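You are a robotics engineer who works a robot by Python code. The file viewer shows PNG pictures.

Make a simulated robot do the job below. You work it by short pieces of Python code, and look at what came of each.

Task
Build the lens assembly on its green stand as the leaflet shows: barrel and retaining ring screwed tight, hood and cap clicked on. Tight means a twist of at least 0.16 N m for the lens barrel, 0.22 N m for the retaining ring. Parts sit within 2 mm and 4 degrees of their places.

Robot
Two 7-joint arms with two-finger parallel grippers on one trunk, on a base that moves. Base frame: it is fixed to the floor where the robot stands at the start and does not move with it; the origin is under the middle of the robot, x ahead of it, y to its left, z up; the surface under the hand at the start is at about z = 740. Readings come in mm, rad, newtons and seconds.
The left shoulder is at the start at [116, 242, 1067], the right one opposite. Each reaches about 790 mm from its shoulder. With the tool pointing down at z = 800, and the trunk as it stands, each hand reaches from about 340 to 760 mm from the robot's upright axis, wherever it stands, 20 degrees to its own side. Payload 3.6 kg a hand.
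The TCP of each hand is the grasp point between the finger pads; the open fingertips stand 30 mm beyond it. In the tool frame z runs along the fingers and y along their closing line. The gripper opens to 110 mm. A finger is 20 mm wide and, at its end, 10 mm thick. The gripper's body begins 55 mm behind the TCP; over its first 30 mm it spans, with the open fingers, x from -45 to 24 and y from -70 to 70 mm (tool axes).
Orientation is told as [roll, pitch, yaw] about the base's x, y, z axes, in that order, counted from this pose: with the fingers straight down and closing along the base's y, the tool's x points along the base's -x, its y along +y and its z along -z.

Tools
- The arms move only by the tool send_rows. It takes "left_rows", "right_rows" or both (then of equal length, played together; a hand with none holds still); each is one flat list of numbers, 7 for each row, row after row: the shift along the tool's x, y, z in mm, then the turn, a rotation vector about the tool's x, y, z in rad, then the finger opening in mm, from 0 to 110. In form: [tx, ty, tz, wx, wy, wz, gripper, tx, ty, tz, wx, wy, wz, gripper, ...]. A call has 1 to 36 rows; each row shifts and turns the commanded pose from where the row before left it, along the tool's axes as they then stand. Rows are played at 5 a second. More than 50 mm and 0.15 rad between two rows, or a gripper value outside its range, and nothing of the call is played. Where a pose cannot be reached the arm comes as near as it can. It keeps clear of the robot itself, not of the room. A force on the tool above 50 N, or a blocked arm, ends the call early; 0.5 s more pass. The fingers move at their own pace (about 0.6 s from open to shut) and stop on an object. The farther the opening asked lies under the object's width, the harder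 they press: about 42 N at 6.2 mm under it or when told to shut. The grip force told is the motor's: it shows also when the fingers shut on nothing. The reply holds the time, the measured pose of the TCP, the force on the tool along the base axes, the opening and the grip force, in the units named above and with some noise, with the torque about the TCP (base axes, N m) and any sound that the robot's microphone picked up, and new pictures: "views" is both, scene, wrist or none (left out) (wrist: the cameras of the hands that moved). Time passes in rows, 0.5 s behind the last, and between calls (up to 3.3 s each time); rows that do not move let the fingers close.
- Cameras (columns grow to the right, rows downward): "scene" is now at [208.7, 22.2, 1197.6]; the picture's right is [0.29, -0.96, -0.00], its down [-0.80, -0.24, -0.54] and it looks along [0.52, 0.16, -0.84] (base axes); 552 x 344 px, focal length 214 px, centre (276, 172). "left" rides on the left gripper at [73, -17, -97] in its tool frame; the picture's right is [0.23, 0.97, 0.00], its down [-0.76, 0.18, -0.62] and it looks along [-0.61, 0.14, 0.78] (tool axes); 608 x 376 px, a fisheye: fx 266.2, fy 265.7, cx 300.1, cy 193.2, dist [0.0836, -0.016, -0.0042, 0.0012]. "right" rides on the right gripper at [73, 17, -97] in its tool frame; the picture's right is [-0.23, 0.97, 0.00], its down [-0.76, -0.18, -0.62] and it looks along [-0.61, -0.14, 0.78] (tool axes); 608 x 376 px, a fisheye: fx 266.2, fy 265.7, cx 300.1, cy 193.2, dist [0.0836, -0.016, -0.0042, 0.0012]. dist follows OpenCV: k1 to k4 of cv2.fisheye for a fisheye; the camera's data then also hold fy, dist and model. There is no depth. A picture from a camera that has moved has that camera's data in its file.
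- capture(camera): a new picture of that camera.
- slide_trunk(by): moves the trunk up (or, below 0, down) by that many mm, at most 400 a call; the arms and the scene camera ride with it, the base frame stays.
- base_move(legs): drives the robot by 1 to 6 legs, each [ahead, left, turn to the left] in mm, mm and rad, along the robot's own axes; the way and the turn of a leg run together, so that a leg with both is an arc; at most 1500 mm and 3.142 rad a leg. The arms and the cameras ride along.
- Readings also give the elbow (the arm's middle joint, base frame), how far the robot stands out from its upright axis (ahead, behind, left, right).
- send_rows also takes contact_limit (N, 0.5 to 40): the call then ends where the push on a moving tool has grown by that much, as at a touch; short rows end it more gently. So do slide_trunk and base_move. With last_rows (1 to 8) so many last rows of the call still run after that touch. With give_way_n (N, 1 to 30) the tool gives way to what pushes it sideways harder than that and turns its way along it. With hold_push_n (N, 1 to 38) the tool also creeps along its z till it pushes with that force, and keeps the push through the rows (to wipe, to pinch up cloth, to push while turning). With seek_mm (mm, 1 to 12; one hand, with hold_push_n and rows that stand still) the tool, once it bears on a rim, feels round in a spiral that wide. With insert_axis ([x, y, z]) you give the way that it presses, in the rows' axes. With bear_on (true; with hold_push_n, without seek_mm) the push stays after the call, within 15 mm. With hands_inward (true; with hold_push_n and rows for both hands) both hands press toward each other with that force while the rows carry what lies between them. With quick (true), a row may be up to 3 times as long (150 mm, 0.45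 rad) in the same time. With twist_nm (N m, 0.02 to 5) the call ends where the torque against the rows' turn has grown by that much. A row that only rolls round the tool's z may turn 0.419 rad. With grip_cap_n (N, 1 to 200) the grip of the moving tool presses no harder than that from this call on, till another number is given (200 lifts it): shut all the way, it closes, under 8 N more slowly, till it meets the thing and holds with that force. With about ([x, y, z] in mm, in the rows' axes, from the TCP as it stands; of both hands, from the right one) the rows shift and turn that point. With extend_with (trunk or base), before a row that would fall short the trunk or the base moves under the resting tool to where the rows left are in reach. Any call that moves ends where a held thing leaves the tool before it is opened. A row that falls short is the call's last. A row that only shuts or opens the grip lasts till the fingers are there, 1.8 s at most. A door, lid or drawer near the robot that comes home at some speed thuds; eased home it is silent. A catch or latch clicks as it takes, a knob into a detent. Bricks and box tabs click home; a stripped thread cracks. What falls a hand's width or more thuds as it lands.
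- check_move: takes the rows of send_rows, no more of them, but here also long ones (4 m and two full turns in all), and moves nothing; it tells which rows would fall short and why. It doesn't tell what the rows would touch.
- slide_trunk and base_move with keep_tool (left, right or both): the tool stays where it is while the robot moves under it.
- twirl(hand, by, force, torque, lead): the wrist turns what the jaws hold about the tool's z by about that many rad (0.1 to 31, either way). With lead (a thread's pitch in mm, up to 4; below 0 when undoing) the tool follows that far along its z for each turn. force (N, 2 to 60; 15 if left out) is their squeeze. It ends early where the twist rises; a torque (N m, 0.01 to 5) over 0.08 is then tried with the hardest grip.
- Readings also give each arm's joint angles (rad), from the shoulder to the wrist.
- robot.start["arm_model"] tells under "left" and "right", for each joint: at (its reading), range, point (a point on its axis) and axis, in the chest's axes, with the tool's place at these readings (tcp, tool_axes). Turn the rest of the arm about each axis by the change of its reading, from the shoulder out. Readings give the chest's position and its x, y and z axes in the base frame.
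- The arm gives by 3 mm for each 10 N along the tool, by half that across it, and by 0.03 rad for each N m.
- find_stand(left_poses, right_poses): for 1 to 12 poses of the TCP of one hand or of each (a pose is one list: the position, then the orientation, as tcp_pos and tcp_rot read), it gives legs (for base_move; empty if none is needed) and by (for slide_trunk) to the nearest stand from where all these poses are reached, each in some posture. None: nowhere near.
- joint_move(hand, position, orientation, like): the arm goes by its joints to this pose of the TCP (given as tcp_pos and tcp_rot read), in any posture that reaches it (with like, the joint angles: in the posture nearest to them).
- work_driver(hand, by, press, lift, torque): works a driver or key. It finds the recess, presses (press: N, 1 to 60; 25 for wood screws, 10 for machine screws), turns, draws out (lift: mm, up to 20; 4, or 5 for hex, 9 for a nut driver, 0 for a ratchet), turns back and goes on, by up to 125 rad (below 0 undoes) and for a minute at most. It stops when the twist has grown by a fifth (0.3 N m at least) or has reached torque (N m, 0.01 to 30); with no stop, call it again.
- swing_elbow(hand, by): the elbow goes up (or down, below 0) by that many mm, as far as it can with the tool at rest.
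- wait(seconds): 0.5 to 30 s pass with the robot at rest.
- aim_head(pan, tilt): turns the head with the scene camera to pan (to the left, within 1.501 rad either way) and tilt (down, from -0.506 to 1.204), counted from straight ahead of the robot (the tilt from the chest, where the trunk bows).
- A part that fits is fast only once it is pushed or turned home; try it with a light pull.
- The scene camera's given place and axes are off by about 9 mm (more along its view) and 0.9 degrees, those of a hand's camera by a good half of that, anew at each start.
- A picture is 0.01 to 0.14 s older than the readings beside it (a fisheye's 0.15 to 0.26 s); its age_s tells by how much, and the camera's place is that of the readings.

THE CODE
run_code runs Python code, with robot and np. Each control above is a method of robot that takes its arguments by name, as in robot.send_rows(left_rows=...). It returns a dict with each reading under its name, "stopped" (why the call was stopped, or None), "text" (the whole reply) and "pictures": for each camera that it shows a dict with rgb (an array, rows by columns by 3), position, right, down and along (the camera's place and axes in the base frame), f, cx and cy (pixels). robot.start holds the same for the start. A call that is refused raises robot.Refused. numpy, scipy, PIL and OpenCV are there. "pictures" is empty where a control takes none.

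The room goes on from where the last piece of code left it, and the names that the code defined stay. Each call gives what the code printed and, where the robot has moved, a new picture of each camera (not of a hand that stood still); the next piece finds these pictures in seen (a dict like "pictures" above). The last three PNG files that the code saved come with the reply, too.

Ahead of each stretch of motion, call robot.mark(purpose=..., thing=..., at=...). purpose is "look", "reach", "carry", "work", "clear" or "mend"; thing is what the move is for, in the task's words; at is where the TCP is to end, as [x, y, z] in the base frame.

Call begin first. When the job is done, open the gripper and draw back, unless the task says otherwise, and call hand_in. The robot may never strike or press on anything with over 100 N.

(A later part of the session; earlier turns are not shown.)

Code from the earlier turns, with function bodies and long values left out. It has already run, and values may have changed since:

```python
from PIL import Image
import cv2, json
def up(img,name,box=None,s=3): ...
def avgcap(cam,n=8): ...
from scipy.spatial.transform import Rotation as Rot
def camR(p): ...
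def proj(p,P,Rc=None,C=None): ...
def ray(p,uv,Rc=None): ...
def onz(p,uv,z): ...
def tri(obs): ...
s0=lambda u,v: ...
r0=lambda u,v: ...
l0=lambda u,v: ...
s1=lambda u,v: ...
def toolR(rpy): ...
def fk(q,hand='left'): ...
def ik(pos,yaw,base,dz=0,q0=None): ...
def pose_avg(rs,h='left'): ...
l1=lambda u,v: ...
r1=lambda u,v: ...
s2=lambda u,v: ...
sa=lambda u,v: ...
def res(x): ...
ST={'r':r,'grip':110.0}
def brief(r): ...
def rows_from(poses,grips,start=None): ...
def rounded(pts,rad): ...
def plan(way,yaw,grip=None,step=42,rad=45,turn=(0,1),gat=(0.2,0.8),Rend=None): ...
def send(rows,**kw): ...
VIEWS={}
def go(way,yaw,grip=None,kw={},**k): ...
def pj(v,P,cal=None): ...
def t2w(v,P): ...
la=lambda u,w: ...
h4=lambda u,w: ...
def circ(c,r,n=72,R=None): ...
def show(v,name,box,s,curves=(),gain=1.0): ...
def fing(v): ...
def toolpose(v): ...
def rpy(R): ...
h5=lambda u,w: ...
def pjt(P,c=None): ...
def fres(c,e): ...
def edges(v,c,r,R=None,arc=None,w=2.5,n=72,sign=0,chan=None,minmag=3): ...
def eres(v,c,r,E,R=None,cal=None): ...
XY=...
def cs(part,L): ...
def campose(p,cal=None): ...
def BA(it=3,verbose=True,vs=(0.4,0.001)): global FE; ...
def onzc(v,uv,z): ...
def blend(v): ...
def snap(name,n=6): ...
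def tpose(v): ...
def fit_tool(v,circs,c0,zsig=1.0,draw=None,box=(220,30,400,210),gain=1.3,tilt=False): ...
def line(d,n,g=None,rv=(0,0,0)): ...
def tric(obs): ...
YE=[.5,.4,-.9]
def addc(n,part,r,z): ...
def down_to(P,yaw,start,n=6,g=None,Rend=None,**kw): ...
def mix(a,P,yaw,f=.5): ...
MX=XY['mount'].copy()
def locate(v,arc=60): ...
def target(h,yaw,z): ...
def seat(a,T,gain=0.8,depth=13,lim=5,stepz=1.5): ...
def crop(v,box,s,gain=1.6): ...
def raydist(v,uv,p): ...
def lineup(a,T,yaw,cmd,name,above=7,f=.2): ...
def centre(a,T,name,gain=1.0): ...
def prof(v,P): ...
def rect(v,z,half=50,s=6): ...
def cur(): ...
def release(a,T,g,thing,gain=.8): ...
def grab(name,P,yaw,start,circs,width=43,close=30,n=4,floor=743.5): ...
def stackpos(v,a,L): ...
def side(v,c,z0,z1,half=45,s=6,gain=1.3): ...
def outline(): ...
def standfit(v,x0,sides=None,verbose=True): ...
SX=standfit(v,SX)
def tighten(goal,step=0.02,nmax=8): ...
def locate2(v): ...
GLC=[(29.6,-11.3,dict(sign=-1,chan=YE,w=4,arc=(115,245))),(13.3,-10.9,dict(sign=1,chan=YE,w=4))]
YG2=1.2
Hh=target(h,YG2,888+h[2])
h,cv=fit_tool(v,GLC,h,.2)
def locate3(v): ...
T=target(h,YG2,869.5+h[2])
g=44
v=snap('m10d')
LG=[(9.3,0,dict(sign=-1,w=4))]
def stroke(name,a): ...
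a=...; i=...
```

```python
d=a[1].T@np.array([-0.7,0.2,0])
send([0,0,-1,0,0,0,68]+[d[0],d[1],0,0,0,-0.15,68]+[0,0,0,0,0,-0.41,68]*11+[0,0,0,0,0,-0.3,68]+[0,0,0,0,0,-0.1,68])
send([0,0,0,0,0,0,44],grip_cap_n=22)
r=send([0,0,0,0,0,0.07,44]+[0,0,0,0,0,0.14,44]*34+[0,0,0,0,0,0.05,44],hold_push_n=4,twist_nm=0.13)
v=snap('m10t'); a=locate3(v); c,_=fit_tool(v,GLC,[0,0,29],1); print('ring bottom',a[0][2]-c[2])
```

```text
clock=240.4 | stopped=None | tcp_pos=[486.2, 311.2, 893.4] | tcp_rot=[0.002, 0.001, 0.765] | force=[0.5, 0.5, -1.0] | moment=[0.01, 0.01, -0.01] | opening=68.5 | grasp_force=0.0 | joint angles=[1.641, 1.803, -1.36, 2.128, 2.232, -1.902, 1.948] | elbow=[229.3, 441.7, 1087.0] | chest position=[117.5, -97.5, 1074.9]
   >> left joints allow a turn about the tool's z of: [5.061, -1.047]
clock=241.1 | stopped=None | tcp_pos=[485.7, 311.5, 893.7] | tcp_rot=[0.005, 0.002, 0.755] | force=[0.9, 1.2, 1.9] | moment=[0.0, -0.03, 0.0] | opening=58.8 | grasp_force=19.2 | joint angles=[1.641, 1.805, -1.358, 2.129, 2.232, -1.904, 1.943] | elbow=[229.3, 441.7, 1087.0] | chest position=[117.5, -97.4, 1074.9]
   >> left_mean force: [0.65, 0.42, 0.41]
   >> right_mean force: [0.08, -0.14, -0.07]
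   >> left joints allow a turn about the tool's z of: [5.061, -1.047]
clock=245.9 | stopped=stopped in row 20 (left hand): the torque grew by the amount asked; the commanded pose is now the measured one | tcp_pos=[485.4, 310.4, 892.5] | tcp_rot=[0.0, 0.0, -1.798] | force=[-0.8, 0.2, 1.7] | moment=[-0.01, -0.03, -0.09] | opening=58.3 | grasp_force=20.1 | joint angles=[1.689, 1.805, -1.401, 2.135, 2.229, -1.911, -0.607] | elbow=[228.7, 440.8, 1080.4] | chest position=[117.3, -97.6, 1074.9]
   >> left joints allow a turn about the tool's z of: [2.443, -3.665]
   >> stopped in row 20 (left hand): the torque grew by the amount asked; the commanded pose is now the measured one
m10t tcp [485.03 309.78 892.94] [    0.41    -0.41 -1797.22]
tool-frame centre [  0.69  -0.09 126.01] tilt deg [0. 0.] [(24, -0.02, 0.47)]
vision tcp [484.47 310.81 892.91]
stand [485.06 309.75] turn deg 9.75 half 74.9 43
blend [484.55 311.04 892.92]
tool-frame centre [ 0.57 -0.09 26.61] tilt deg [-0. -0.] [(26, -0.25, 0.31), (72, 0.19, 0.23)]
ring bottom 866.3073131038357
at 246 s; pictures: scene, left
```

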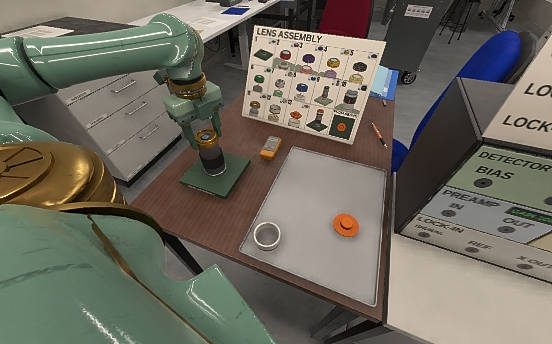

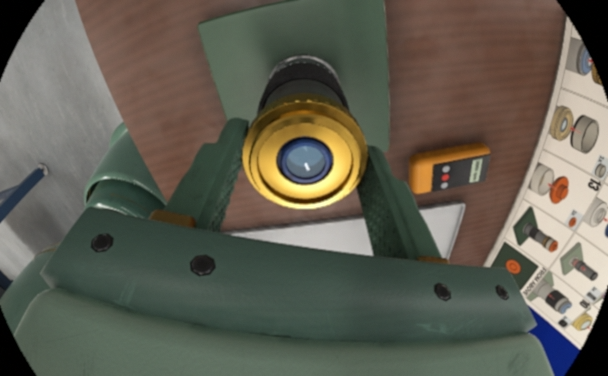

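```python
tighten(0.28,0.03,9)
v=snap('m10u'); standfit(v,SX);
```

```text
-1.823 [0.01, -0.04, 0.17] [0.5, -3.4, 0.7] None []
-1.843 [-0.02, -0.01, 0.16] [-0.7, -2.8, 0.3] None []
-1.876 [0.04, -0.01, 0.2] [-0.7, -2.7, 1.5] None []
-1.906 [-0.01, -0.04, 0.17] [-0.9, -0.8, 1.2] None []
-1.938 [-0.01, -0.01, 0.2] [0.0, -2.4, -0.3] None []
-1.967 [-0.02, -0.04, 0.18] [-1.0, -0.4, -0.5] None []
-1.997 [0.03, -0.02, 0.25] [-2.2, -1.1, 1.1] None []
-2.027 [-0.02, -0.04, 0.21] [-0.5, -2.8, 0.2] None []
-2.057 [0.01, -0.04, 0.22] [-0.6, -1.1, -0.4] None []
m10u tcp [484.68 310.15 892.93] [   -0.08    -2.74 -2055.66]
stand [484.65 310.15] turn deg 8.48 half 74.9 46
at 250 s; pictures: scene, left
```

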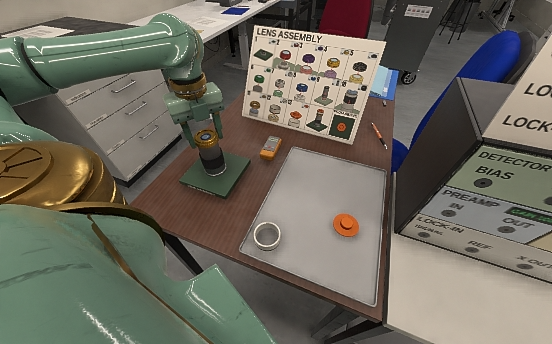

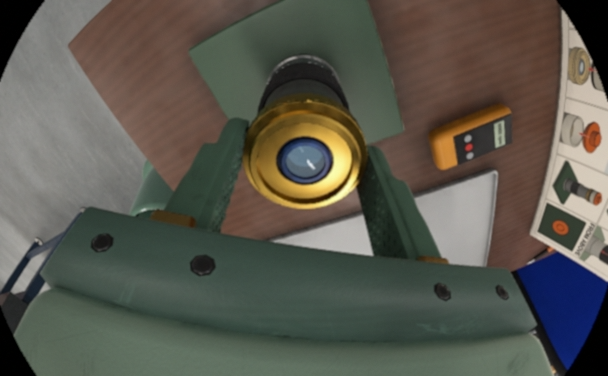

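```python
tighten(0.29,0.05,7)
v=snap('m10v'); standfit(v,SX);
```

```text
-2.103 [-0.01, -0.02, 0.23] [-0.6, -2.9, 0.2] None []
-2.154 [0.0, 0.05, 0.26] [-1.1, -1.2, -0.7] None []
-2.2 [-0.01, -0.03, 0.21] [-2.1, 0.0, -0.3] None []
-2.258 [-0.04, 0.01, 0.28] [-2.4, -0.9, 1.0] None []
-2.304 [-0.02, -0.04, 0.3] [-2.5, 0.1, 2.2] None []
m10v tcp [484.14 310.44 892.98] [   -1.24    -2.76 -2303.14]
stand [484.13 310.46] turn deg 7.94 half 74.9 53
at 252 s; pictures: scene, left
```

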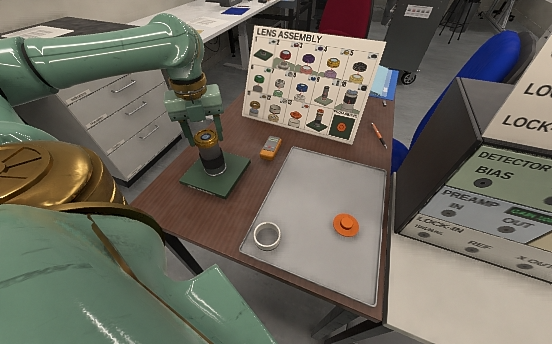

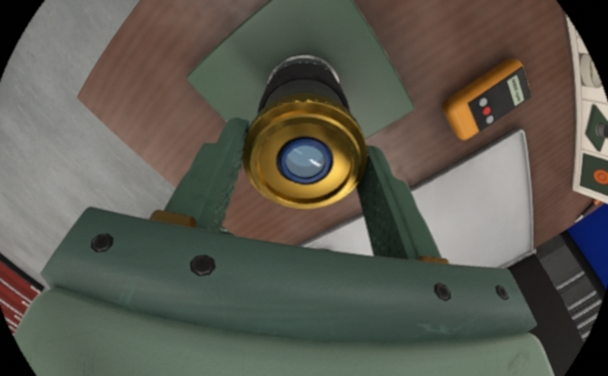

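```python
tighten(0.29,0.04,2)
robot.mark(purpose='clear',thing='retaining ring',at=[484.5,311,975])
send([0,0,0,0,0,0,74])
r=robot.slide_trunk(by=85); ST['r']=r; brief(r); print(r['chest axes'],r['right_tcp_pos'])
v=snap('m11'); standfit(v,SX); p,R=tpose(v)
c,cv=fit_tool(v,GLC,R.T@(np.r_[MX,866]-p),2,'a.png',tilt=True); print(p+R@c)
YH=-1.3; Hh=np.r_[XY['hood'],825]
rows,_=plan([[430,150,935],[*(Hh[:2]+[3,3]),860],Hh],YH,rad=[70,25],turn=(0.05,0.8)); print(robot.check_move(left_rows=rows)['text'])
```

```text
-2.345 [-0.06, -0.08, 0.19] [-2.4, -0.9, 0.0] None []
-2.38 [0.15, 0.1, 0.27] [-2.4, -1.0, -0.5] None []
clock=253.7 | stopped=None | tcp_pos=[484.7, 310.1, 893.2] | tcp_rot=[-0.003, -0.005, -2.389] | force=[0.1, -0.1, -0.6] | moment=[-0.01, 0.04, -0.02] | opening=74.5 | grasp_force=0.0 | joint angles=[1.703, 1.803, -1.412, 2.129, 2.238, -1.923, -1.192] | elbow=[229.6, 441.8, 1083.4] | chest position=[117.4, -97.6, 1074.9]
   >> left_mean force: [-0.59, -0.44, -0.8]
   >> right_mean force: [0.24, 0.15, -0.22]
   >> left joints allow a turn about the tool's z of: [1.92, -4.363]
clock=255.2 | stopped=None | tcp_pos=[486.7, 311.2, 977.0] | tcp_rot=[0.002, -0.007, -2.391] | force=[0.9, -0.9, -0.5] | moment=[0.0, 0.04, 0.02] | opening=74.5 | grasp_force=0.1 | joint angles=[0.812, 1.77, -0.724, 2.032, 2.215, -1.719, -1.295] | elbow=[231.6, 441.4, 1203.4] | chest position=[87.1, -90.7, 1160.7]
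[[0.9555, -0.2386, -0.1735], [0.2422, 0.9702, -0.0002], [0.1684, -0.0418, 0.9848]] [356.0, -321.6, 1104.5]
m11 tcp [485.56 310.68 976.73] [    2.62    -8.28 -2390.82]
stand [486.72 310.61] turn deg 9.7 half 74.8 53
tool-frame centre [  0.06   0.95 114.35] tilt deg [-0.98 -1.54] [(26, -0.25, 0.25), (72, 0.32, 0.21)]
[485.77 309.17 862.38]
every row is in reach
at 255 s; pictures: scene, right, left, a.png
```

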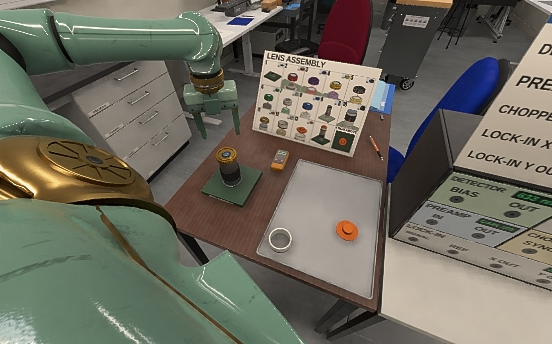

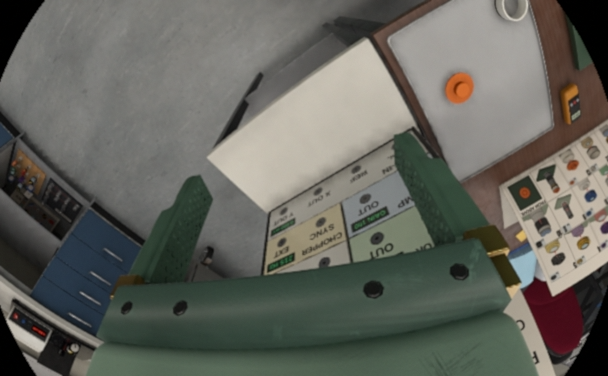

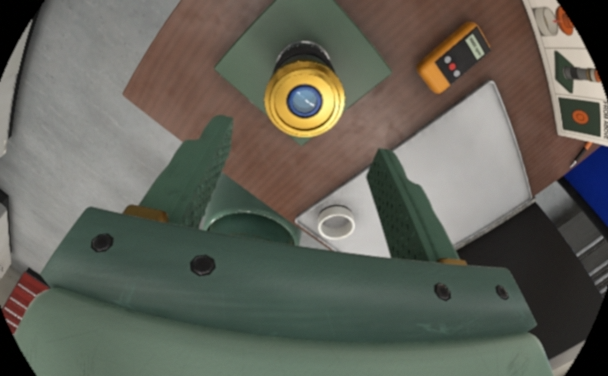

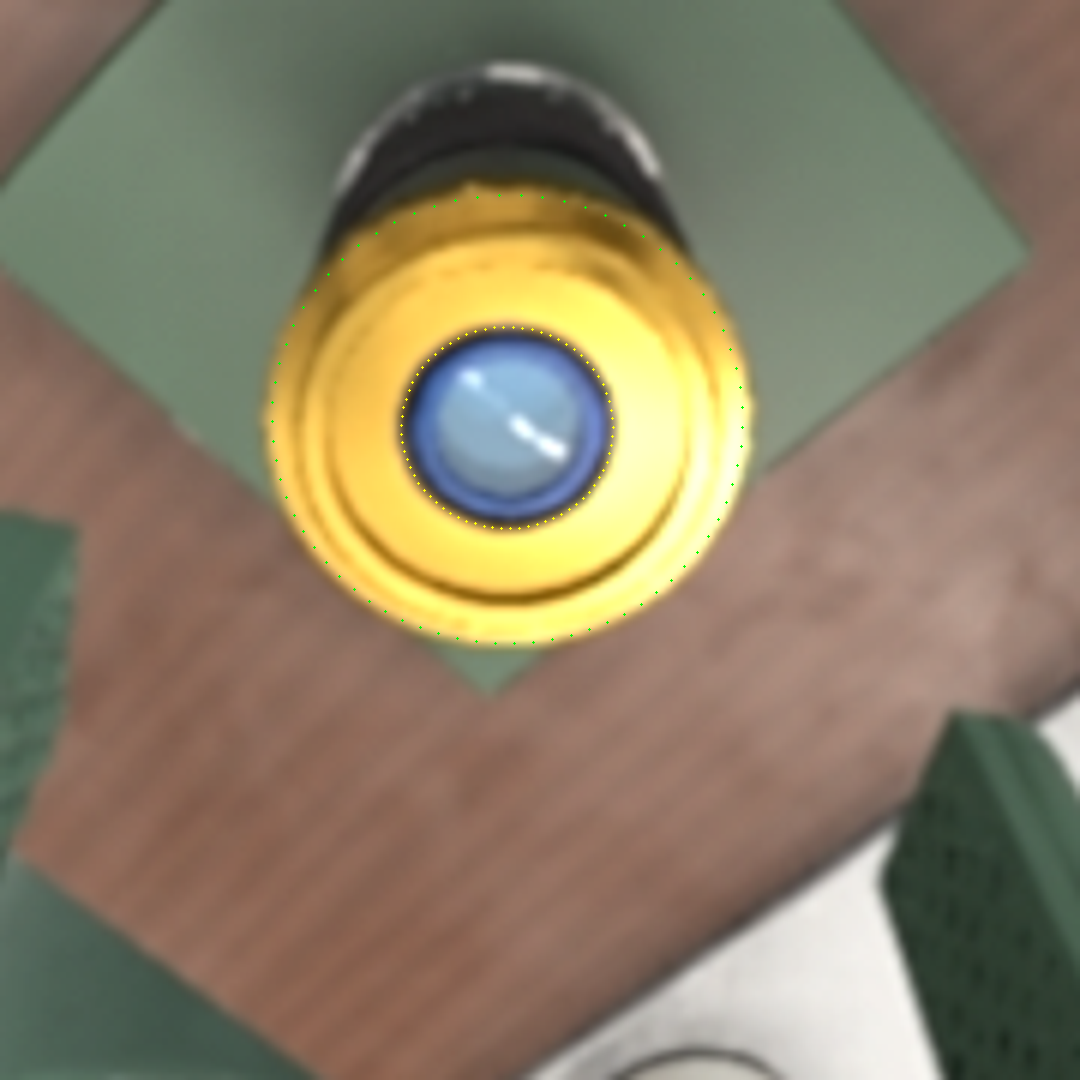

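```python
def look(v,P,f=900,w=700,hh=600,gain=1.1):
    R_,C=campose(v); z=np.array(P)-C; z/=np.linalg.norm(z); x=np.cross(z,[0,0,1.]); x/=np.linalg.norm(x); y=np.cross(z,x)
    U,V=np.meshgrid(np.arange(w)-w/2,np.arange(hh)-hh/2); Q=C+300*(z+U[...,None]/f*x+V[...,None]/f*y)
    q=pj(v,Q.reshape(-1,3)).reshape(hh,w,2).astype(np.float32); return cv2.remap(np.clip(v['rgb']*gain,0,255).astype(np.uint8),q[...,0],q[...,1],cv2.INTER_CUBIC)
Image.fromarray(np.hstack([look(VIEWS['m8'],[790,270,800],850,800,700),look(VIEWS['m9'],[790,270,800],850,800,700)])).save('b.png')
robot.mark(purpose='reach',thing='hood',at=[*XY['hood'],779])
go([[430,150,935],[*(Hh[:2]+[3,3]),860],Hh],YH,rad=[70,25],turn=(0.05,0.8))
v=snap('hood_h'); p,R=tpose(v)
HDC=[(30,-23.6,dict(sign=-1,w=3,arc=[(-55,55),(125,235)])),(26.3,-23.4,dict(sign=1,w=3,arc=[(-55,55),(125,235)]))]
c,cv=fit_tool(v,HDC,R.T@(np.r_[XY['hood'],743.5]-p),.3,'a.png',gain=1.1); print(p+R@c)
```

```text
clock=258.2 | stopped=None | tcp_pos=[389.4, 75.0, 827.4] | tcp_rot=[-0.002, -0.002, -1.299] | force=[-0.5, 0.0, -0.3] | moment=[0.01, 0.0, -0.02] | opening=74.5 | grasp_force=0.1 | joint angles=[0.665, 1.002, -0.958, 2.395, 1.672, -2.084, 0.833] | elbow=[321.8, 356.6, 998.9] | chest position=[84.8, -90.7, 1160.5]
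   >> left joints allow a turn about the tool's z of: [3.84, -2.094]
hood_h tcp [388.78  74.59 827.61] [   -3.72    -3.14 -1299.56]
tool-frame centre [-2.06  2.47 83.92] tilt deg [-0. -0.] [(43, 0.1, 0.62), (44, -0.34, 0.49)]
[391.48  72.93 743.69]
at 258 s; pictures: scene, left, b.png, a.png
```

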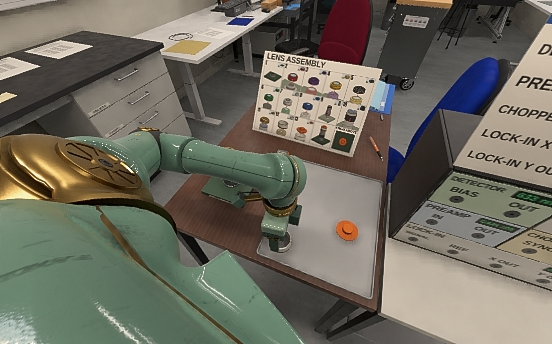

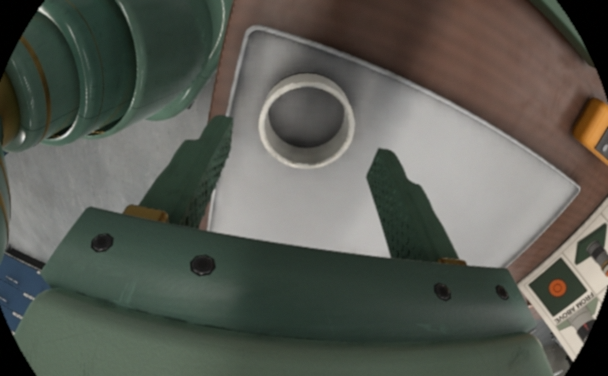

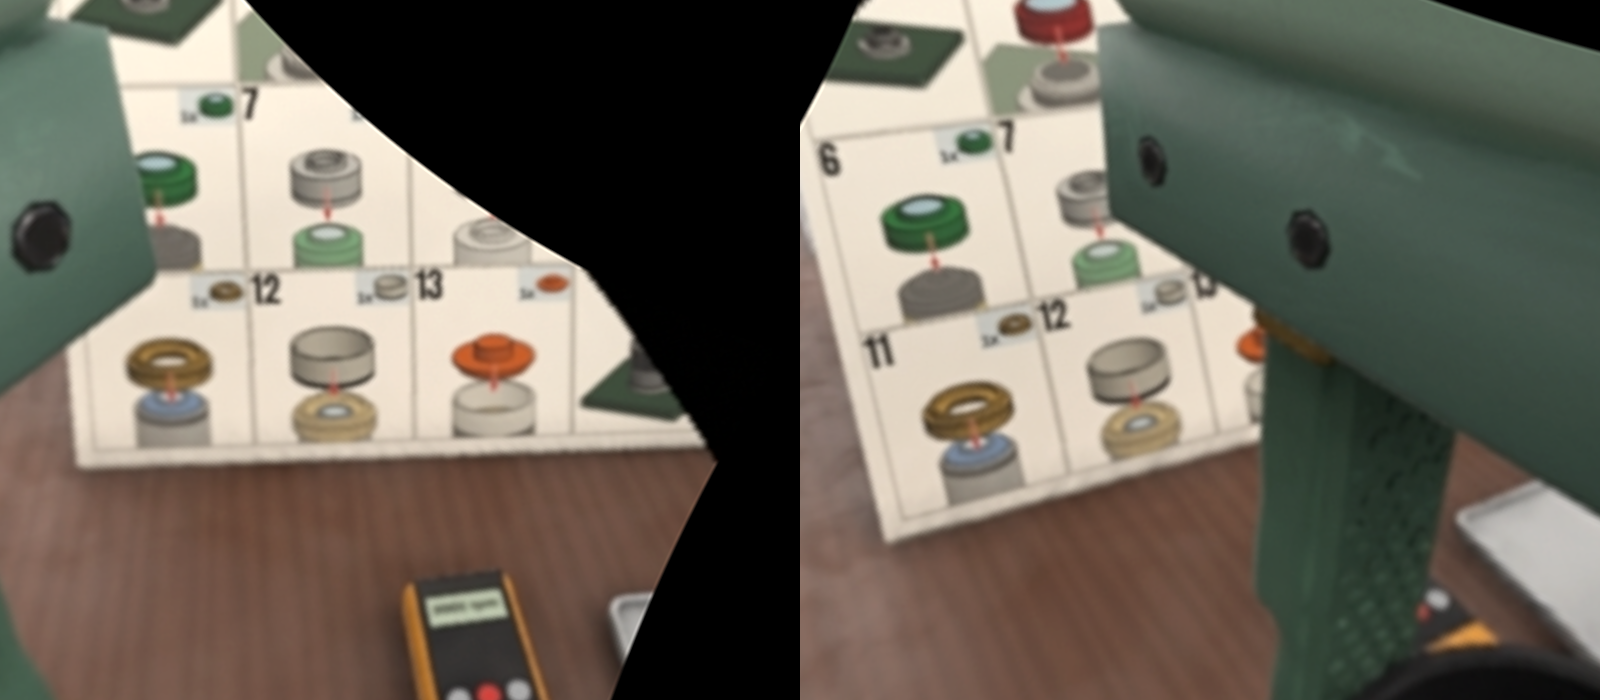

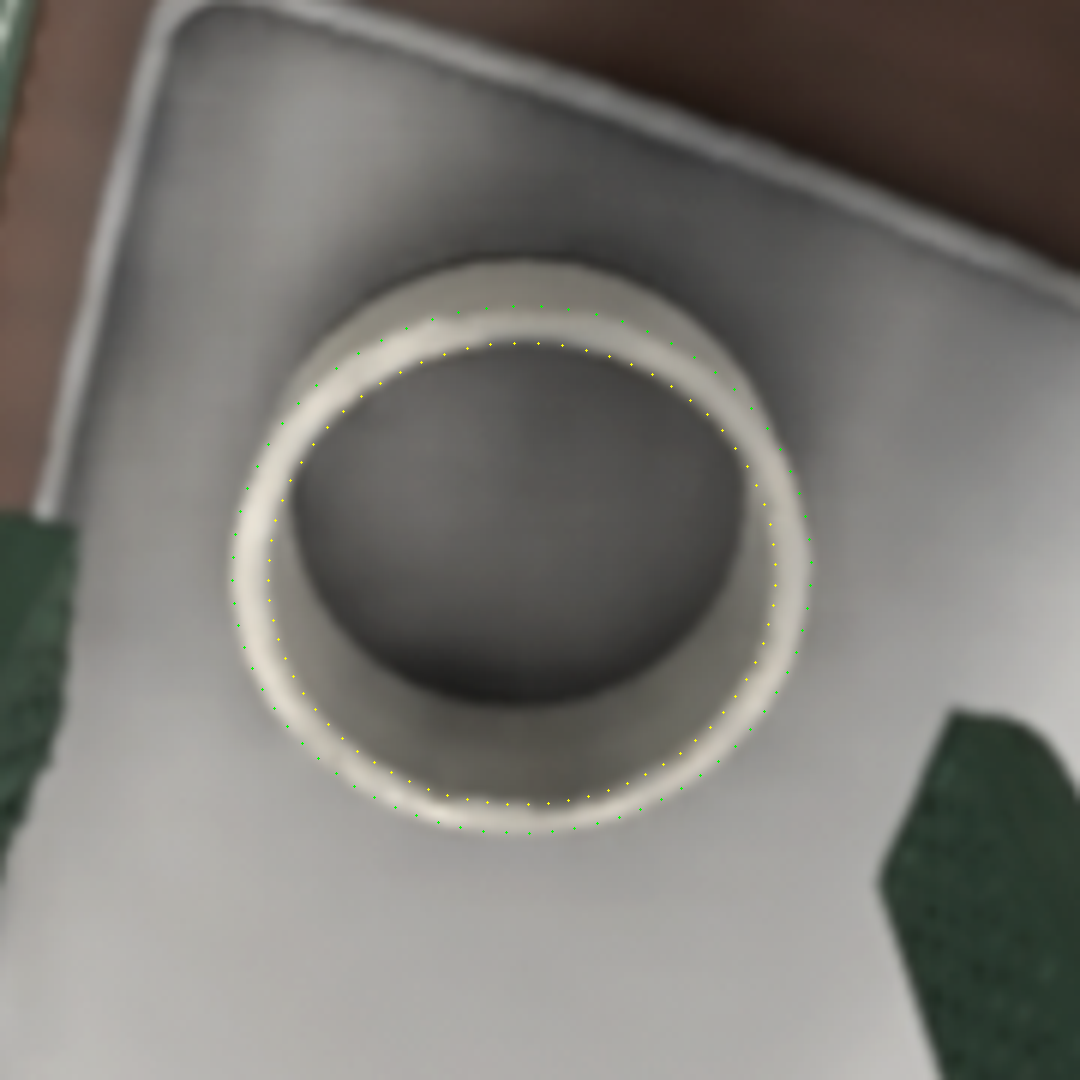

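```python
ST['grip']=70
down_to([*(p+R@c)[:2],783],YH,mix((p,R),Hh,YH,.3),n=4)
v=snap('hood_g'); c,cv=fit_tool(v,[(r_,dz,dict(kw,w=4.5)) for r_,dz,kw in HDC],[0,0,v['tcp'][0][2]-743.5],.3,'b.png',gain=1.1)
assert abs(c[0])<2.5 and abs(c[1])<3
r=send(([0,c[1]*.7,0,0,0,0,70] if abs(c[1])>1.2 else [])+[0,0,0,0,0,0,44],grip_cap_n=35); assert 56<r['left_opening']<62
v=snap('hood_c'); zg=(v['tcp'][0][2]+VIEWS['hood_g']['tcp'][0][2])/2; h,cv=fit_tool(v,HDC,[c[0],0,zg-743.5],.3)
robot.mark(purpose='carry',thing='hood',at=[MX[0],MX[1],917])
p,R=cur(); YH2=-1.2; Hh=target(h,YH2,896+h[2])
go([[p[0]+3,p[1]+4,850],[445,190,962],[*Hh[:2],962],Hh],YH2,rad=[35,60,24],step=40)
v=snap('m12'); h,cv=fit_tool(v,HDC,h,.2); a=locate3(v)
show(v,'a.png',(210,30,410,230),6,cv+[circ([*MX,766.9],30.8),circ([*MX,877],13.3),circ([*MX,877],29.6)],1.2)
```

```text
clock=259.3 | stopped=None | tcp_pos=[392.3, 73.0, 784.0] | tcp_rot=[0.004, 0.002, -1.3] | force=[-0.7, 0.2, 0.6] | moment=[0.0, -0.04, 0.01] | opening=70.2 | grasp_force=0.1 | joint angles=[0.569, 0.949, -0.972, 2.29, 1.487, -1.984, 0.714] | elbow=[310.8, 352.0, 976.4] | chest position=[84.9, -90.8, 1160.4]
   >> left joints allow a turn about the tool's z of: [3.665, -2.269]
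hood_g tcp [391.64  72.41 783.71] [    4.76     0.79 -1300.09]
tool-frame centre [ 1.97 -0.5  40.47] tilt deg [0. 0.] [(43, 0.2, 0.93), (44, -0.16, 0.87)]
clock=260.3 | stopped=None | tcp_pos=[392.5, 72.5, 782.2] | tcp_rot=[0.004, 0.002, -1.3] | force=[-0.3, 0.2, -0.7] | moment=[-0.01, 0.0, -0.01] | opening=58.4 | grasp_force=32.9 | joint angles=[0.569, 0.949, -0.972, 2.288, 1.485, -1.984, 0.714] | elbow=[310.8, 352.0, 976.4] | chest position=[84.9, -90.8, 1160.4]
   >> left_mean force: [-0.26, -0.1, -0.11]
   >> right_mean force: [0.08, 0.02, 0.24]
   >> left joints allow a turn about the tool's z of: [3.665, -2.269]
hood_c tcp [391.54  72.11 782.54] [    4.43     1.01 -1300.21]
tool-frame centre [ 2.25  0.05 38.87] tilt deg [-0. -0.] [(39, 0.19, 0.65), (44, -0.41, 0.94)]
clock=263.1 | stopped=None | tcp_pos=[487.0, 311.1, 936.0] | tcp_rot=[-0.001, -0.004, -1.201] | force=[-0.7, 0.5, 0.3] | moment=[0.0, 0.01, -0.02] | opening=58.4 | grasp_force=32.7 | joint angles=[0.75, 1.74, -0.796, 2.023, 2.072, -1.569, -0.154] | elbow=[239.7, 440.5, 1196.6] | chest position=[84.3, -88.9, 1160.8]
   >> left joints allow a turn about the tool's z of: [2.793, -4.189]
m12 tcp [486.5  311.19 935.76] [    0.03    -4.12 -1200.64]
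tool-frame centre [ 2.27  0.05 38.83] tilt deg [ 0. -0.] [(40, 0.2, 0.52), (43, -0.4, 1.0)]
tool-frame centre [  1.48  -1.78 168.86] tilt deg [0. 0.] [(22, 0.0, 0.11)]
vision tcp [486.52 311.36 935.76]
stand [484.45 311.06] turn deg 9.95 half 74.4 46
blend [486.61 311.43 935.76]
at 263 s; pictures: scene, left, b.png, a.png
```

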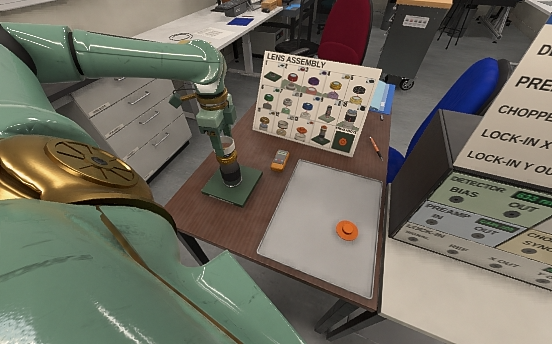

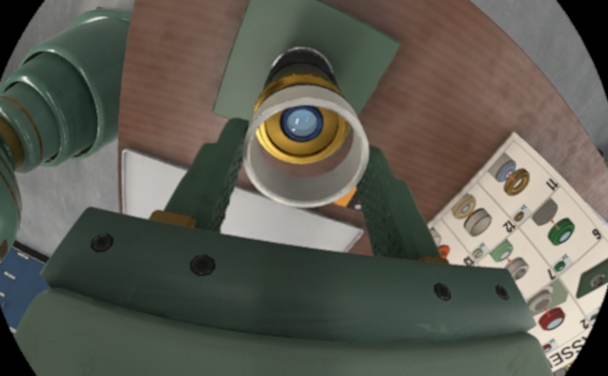

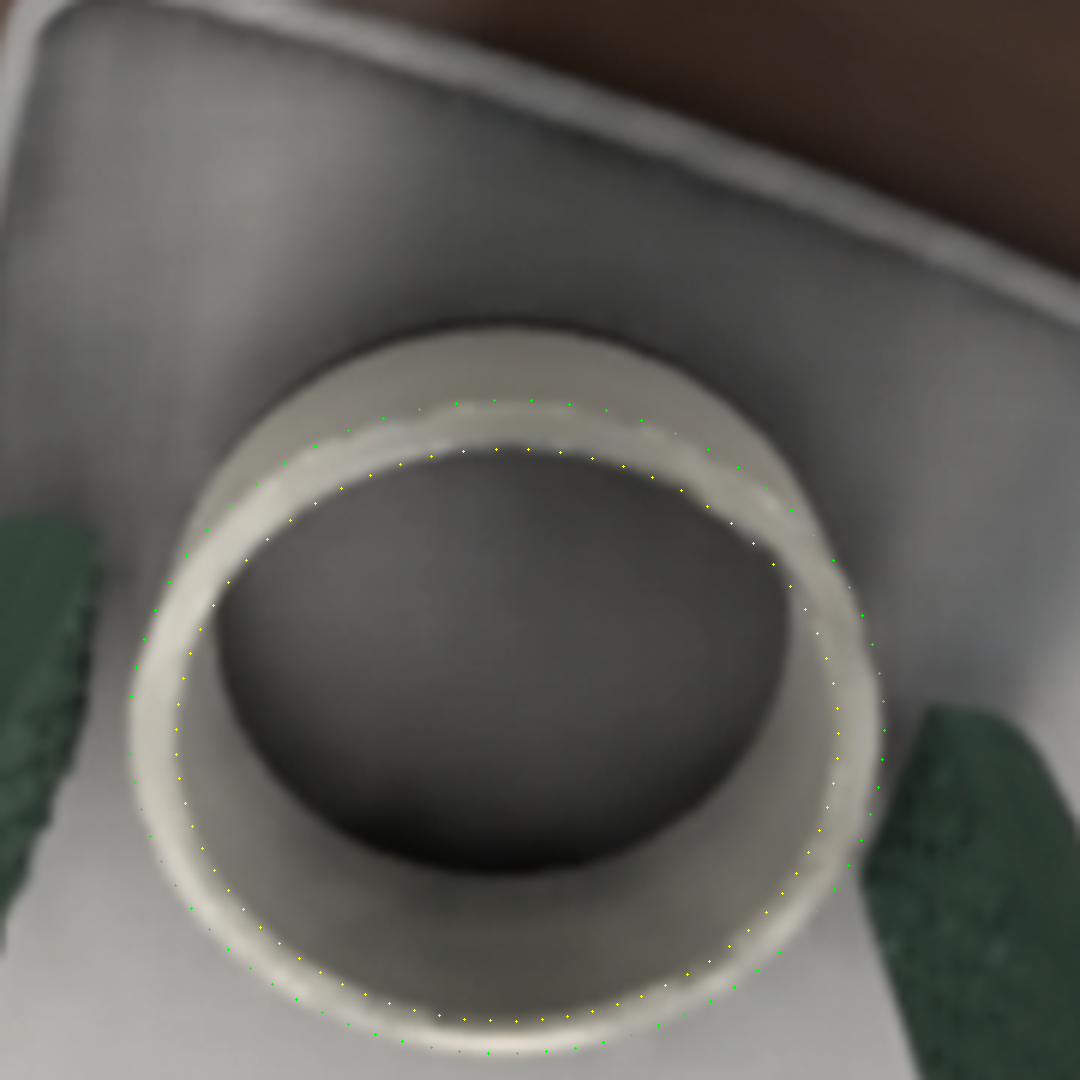

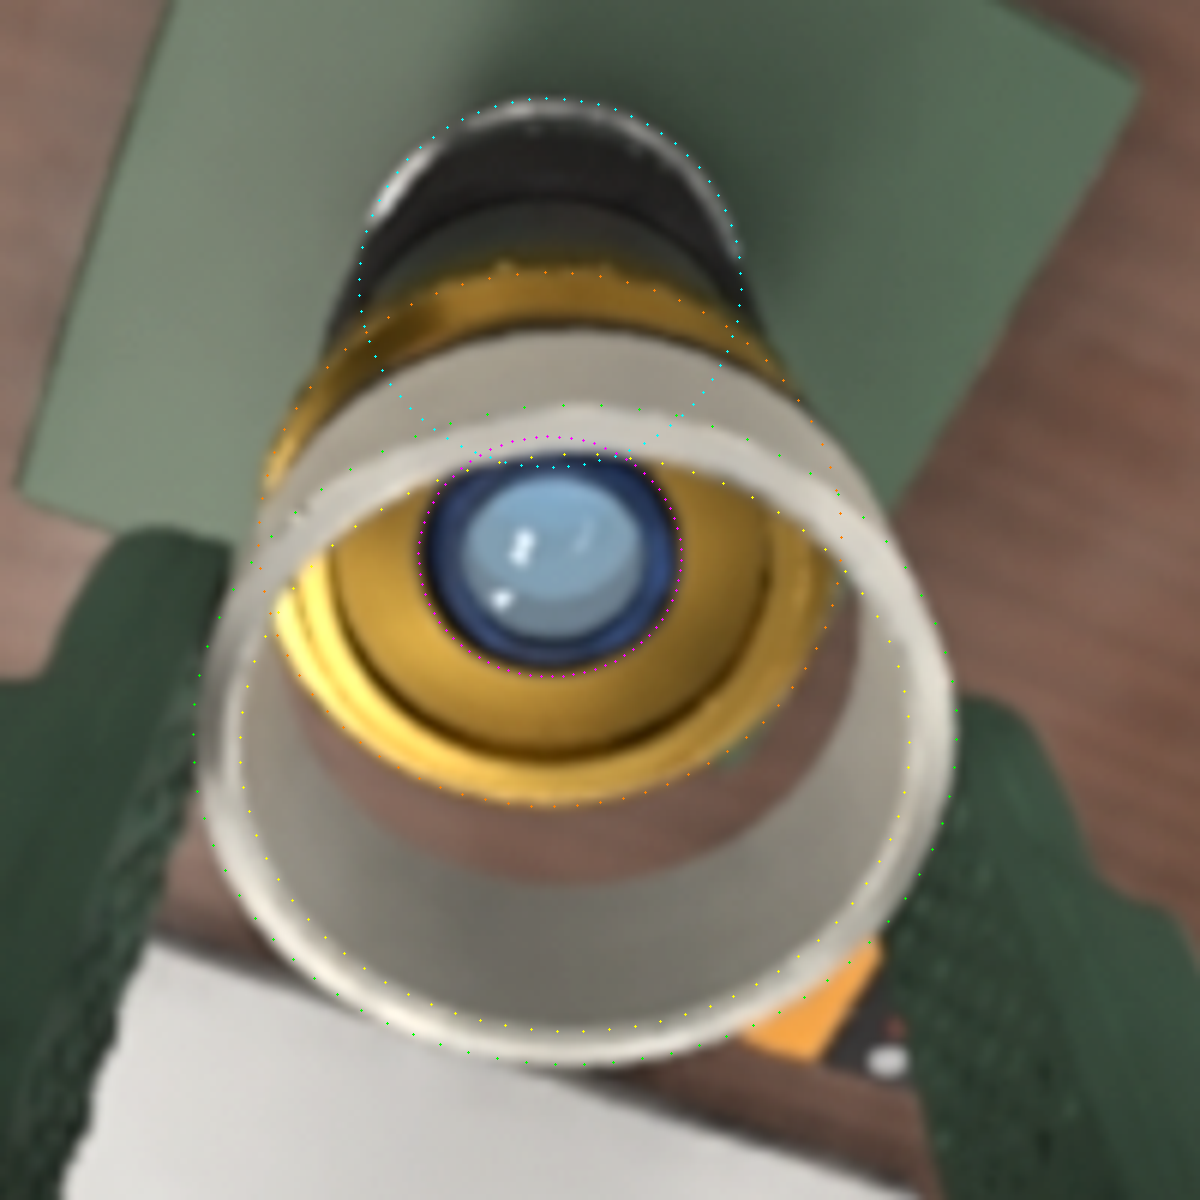

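```python
T=target(h,YH2,877+h[2])
down_to(T+[0,0,9],YH2,mix(a,Hh,YH2,.2),n=3)
v=snap('m12b'); a=locate3(v); print('to go',T-a[0])
seat(a,T,gain=.7,depth=14,lim=6)
v=snap('m12c'); a=locate3(v); print('off',T-a[0]); fit_tool(v,HDC,h,.2); fit_tool(v,[(13.3,0,dict(sign=1,chan=YE,w=4,arc=(70,290)))],[2,0,a[0][2]-877],.01)
show(v,'a.png',(210,30,410,230),5,[],1.2)
```

```text
clock=264.1 | stopped=None | tcp_pos=[485.8, 307.4, 924.9] | tcp_rot=[-0.002, 0.005, -1.202] | force=[-0.4, 0.1, -0.1] | moment=[0.03, 0.02, -0.04] | opening=58.4 | grasp_force=33.3 | joint angles=[0.737, 1.721, -0.806, 2.032, 2.037, -1.557, -0.136] | elbow=[242.8, 441.6, 1192.9] | chest position=[84.4, -88.8, 1160.8]
   >> left joints allow a turn about the tool's z of: [2.793, -4.189]
m12b tcp [485.05 307.86 924.81] [   -1.77     3.57 -1201.51]
tool-frame centre [  3.46   0.58 157.91] tilt deg [0. 0.] [(23, -0.0, 0.21)]
vision tcp [485.75 307.58 924.8 ]
stand [483.88 311.31] turn deg 9.65 half 74.9 47
blend [485.8  307.73 924.8 ]
to go [-0.44  1.58 -8.97]
clock=266.3 | stopped=stopped in row 9 (left hand): the force on the tool changed by as much as was asked; the commanded pose now lies on the row's line, as far along as the tool got | tcp_pos=[486.1, 308.8, 917.2] | tcp_rot=[0.004, 0.002, -1.201] | force=[0.8, -2.5, 1.6] | moment=[-0.06, 0.01, 0.01] | opening=58.4 | grasp_force=33.2 | joint angles=[0.728, 1.717, -0.824, 2.025, 2.011, -1.522, -0.152] | elbow=[241.6, 440.2, 1187.5] | chest position=[84.3, -89.3, 1160.7]
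   >> left joints allow a turn about the tool's z of: [2.793, -4.189]
   >> heard: snap
   >> stopped in row 9 (left hand): the force on the tool changed by as much as was asked; the commanded pose now lies on the row's line, as far along as the tool got
m12c tcp [485.57 308.83 916.75] [    3.37     0.6  -1200.6 ]
tool-frame centre [  2.28  -0.45 149.85] tilt deg [0. 0.] [(23, -0.08, 0.23)]
vision tcp [485.39 309.21 916.75]
stand [484.85 310.34] turn deg 9.72 half 74.9 50
blend [485.41 309.46 916.75]
off [-0.05 -0.16 -0.92]
tool-frame centre [ 2.38  0.04 38.59] tilt deg [ 0. -0.] [(43, 0.01, 0.83), (44, -0.45, 0.95)]
tool-frame centre [ 2.19 -0.18 39.75] tilt deg [-0.  0.] [(44, -0.08, 0.17)]
at 266 s; pictures: scene, left, a.png
```

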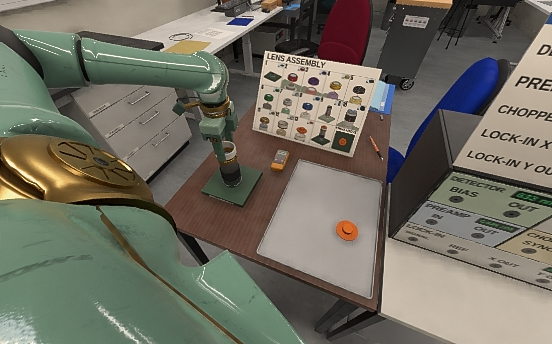

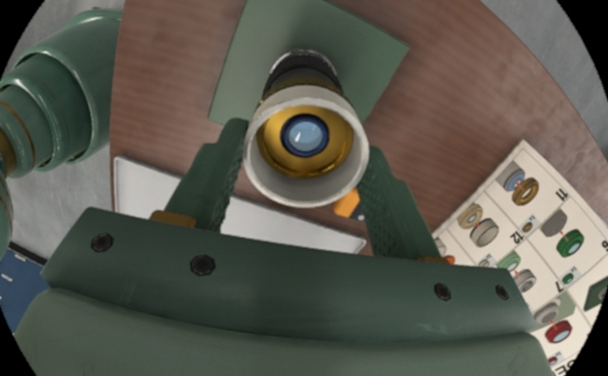

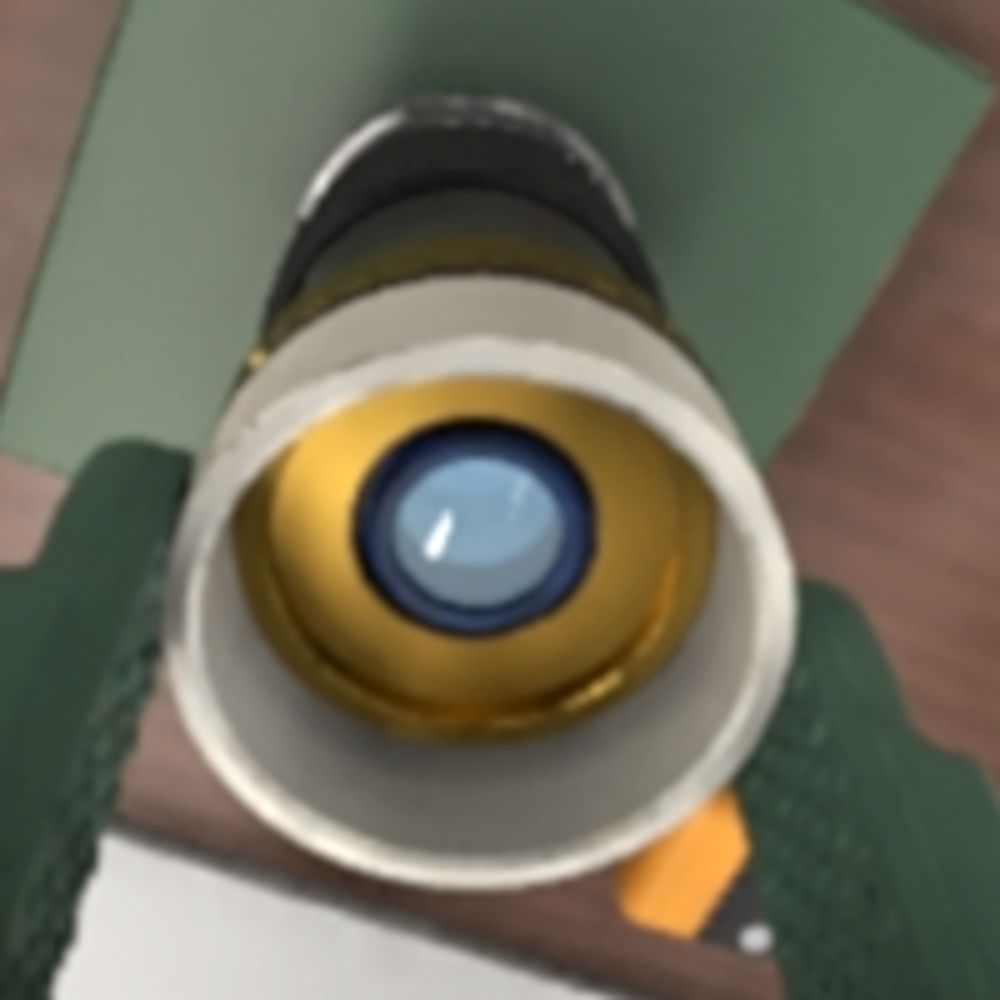

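```python
robot.mark(purpose='work',thing='hood',at=[485.4,309.3,916])
g=ST['grip']
send([0,0,0.8,0,0,0,g]*5,contact_limit=12)
fz=ST['r']['left_force'][2]
send([0,0,-max(fz,0)*0.3-0.3,0,0,0,g]+[0,0,-0.7,0,0,0,g]+[0,0,0,0,0,0,g]*3)
```

```text
clock=267.5 | stopped=None | tcp_pos=[486.0, 308.8, 917.2] | tcp_rot=[0.005, 0.002, -1.201] | force=[3.4, -2.1, 7.9] | moment=[-0.07, 0.06, -0.01] | opening=58.4 | grasp_force=32.9 | joint angles=[0.728, 1.717, -0.824, 2.025, 2.009, -1.52, -0.152] | elbow=[241.6, 440.2, 1187.5] | chest position=[83.9, -91.1, 1160.8]
   >> left joints allow a turn about the tool's z of: [2.793, -3.142]
clock=268.6 | stopped=None | tcp_pos=[486.0, 308.8, 917.2] | tcp_rot=[0.005, 0.002, -1.201] | force=[2.8, -2.0, 0.2] | moment=[-0.03, -0.04, -0.01] | opening=58.4 | grasp_force=33.1 | joint angles=[0.728, 1.721, -0.824, 2.026, 2.009, -1.518, -0.152] | elbow=[241.2, 440.4, 1188.9] | chest position=[85.5, -89.8, 1161.1]
   >> left_mean force: [3.55, -2.04, 1.17]
   >> right_mean force: [-0.01, -0.13, 0.02]
   >> left joints allow a turn about the tool's z of: [2.793, -4.189]
at 269 s; pictures: scene
```

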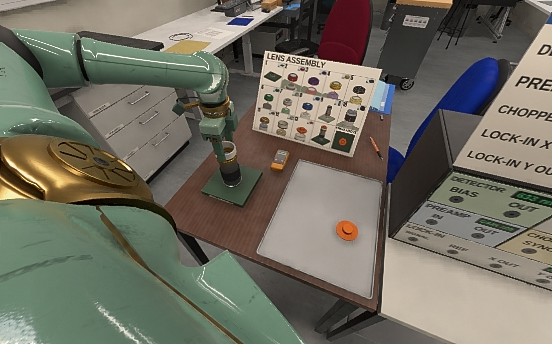

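```python
p,R=cur(); d=R.T@np.array([0.7,-0.4,0])
send([d[0],d[1],-1.1,0,0,0,g]+[0,0,-1.1,0,0,0,g]+[0,0,0,0,0,0,g]*3)
v=snap('m12d'); fit_tool(v,HDC,h,.2); fit_tool(v,[(13.3,0,dict(sign=1,chan=YE,w=4,arc=(70,290)))],[2,0,39.75],.01);
```

```text
clock=269.7 | stopped=None | tcp_pos=[486.1, 308.7, 917.2] | tcp_rot=[0.004, 0.004, -1.201] | force=[1.1, 1.0, -4.1] | moment=[0.01, -0.02, 0.0] | opening=58.4 | grasp_force=33.4 | joint angles=[0.726, 1.717, -0.82, 2.028, 2.009, -1.525, -0.147] | elbow=[240.6, 440.4, 1186.2] | chest position=[85.1, -90.4, 1161.5]
   >> left_mean force: [1.08, 0.57, -4.42]
   >> right_mean force: [0.13, 0.02, 0.3]
   >> left joints allow a turn about the tool's z of: [2.793, -4.189]
m12d tcp [485.57 308.78 916.72] [    3.52     2.07 -1200.55]
tool-frame centre [ 2.38  0.14 38.7 ] tilt deg [ 0. -0.] [(42, 0.1, 0.72), (44, -0.35, 0.81)]
tool-frame centre [ 2.22 -0.16 39.75] tilt deg [-0.  0.] [(44, 0.0, 0.16)]
at 270 s; pictures: scene
```

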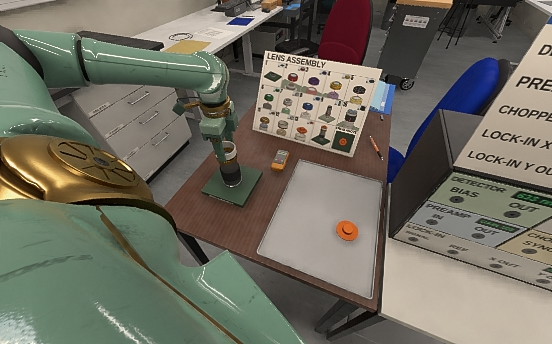

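```python
def simulate(way,yaws,q0=None):
    r=ST['r']; ch=np.array(r['chest axes']).T; cp=np.array(r['chest position']); q=np.array(r['left_joint angles']) if q0 is None else q0
    p,R=cur(); P=[p]+[np.array(w,float) for w in way]; Y=[rpy(R)[2]]+list(yaws)
    for i in range(len(P)-1):
        for t in np.linspace(0,1,9)[1:]:
            pt=ch.T@(P[i]+(P[i+1]-P[i])*t-cp); Rt=ch.T@toolR([0,0,Y[i]+(Y[i+1]-Y[i])*t])
            def f(q):
                p_,R_,_=fk(q); return np.r_[p_-pt,200*Rot.from_matrix(Rt.T@R_).as_rotvec()]
            for k in range(4):
                e=f(q); J=np.array([(f(q+1e-5*d)-e)/1e-5 for d in np.eye(7)]).T; q=q-np.linalg.pinv(J)@e
        Pj=cp+fk(q)[2]@ch.T; seg=np.vstack([np.linspace(Pj[1],Pj[3],20),np.linspace(Pj[3],Pj[5],20)])
        print(P[i+1],q,'elbow',Pj[3].round(),'nearest to top',np.linalg.norm(seg-np.r_[MX,905],axis=1).min().round())
simulate([[486,309,960],[391,74,825]],[-1.2,-1.3])
simulate([[486,309,960],[514,-68,920],[514,-68,785]],[-1.2,-1.2,-1.2])
show(VIEWS['bar_g'],'a.png',(90,0,220,110),8,cs('orange',[(29.9,751.5),(13,762)]))
show(VIEWS['blk_h'],'b.png',(10,0,120,80),9,cs('orange',[(29.9,751.5),(13,762)]))
```

```text
[486. 309. 960.] [ 0.76  1.76 -0.73  2.03  2.15 -1.65 -0.12] elbow [ 234.  441. 1202.] nearest to top 245.0
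[391.  74. 825.] [ 0.69  1.   -0.99  2.38  1.65 -2.06  0.82] elbow [ 326.  356. 1002.] nearest to top 176.0
[486. 309. 960.] [ 0.76  1.76 -0.73  2.03  2.15 -1.65 -0.12] elbow [ 234.  441. 1202.] nearest to top 245.0
[514. -68. 920.] [ 1.22  0.49 -1.06  1.84  2.11 -2.45  1.14] elbow [ 440.  199. 1027.] nearest to top 171.0
[514. -68. 785.] [ 0.83  0.38 -0.91  1.66  1.55 -2.24  0.74] elbow [376. 183. 934.] nearest to top 170.0
at 270 s; pictures: a.png, b.png
```

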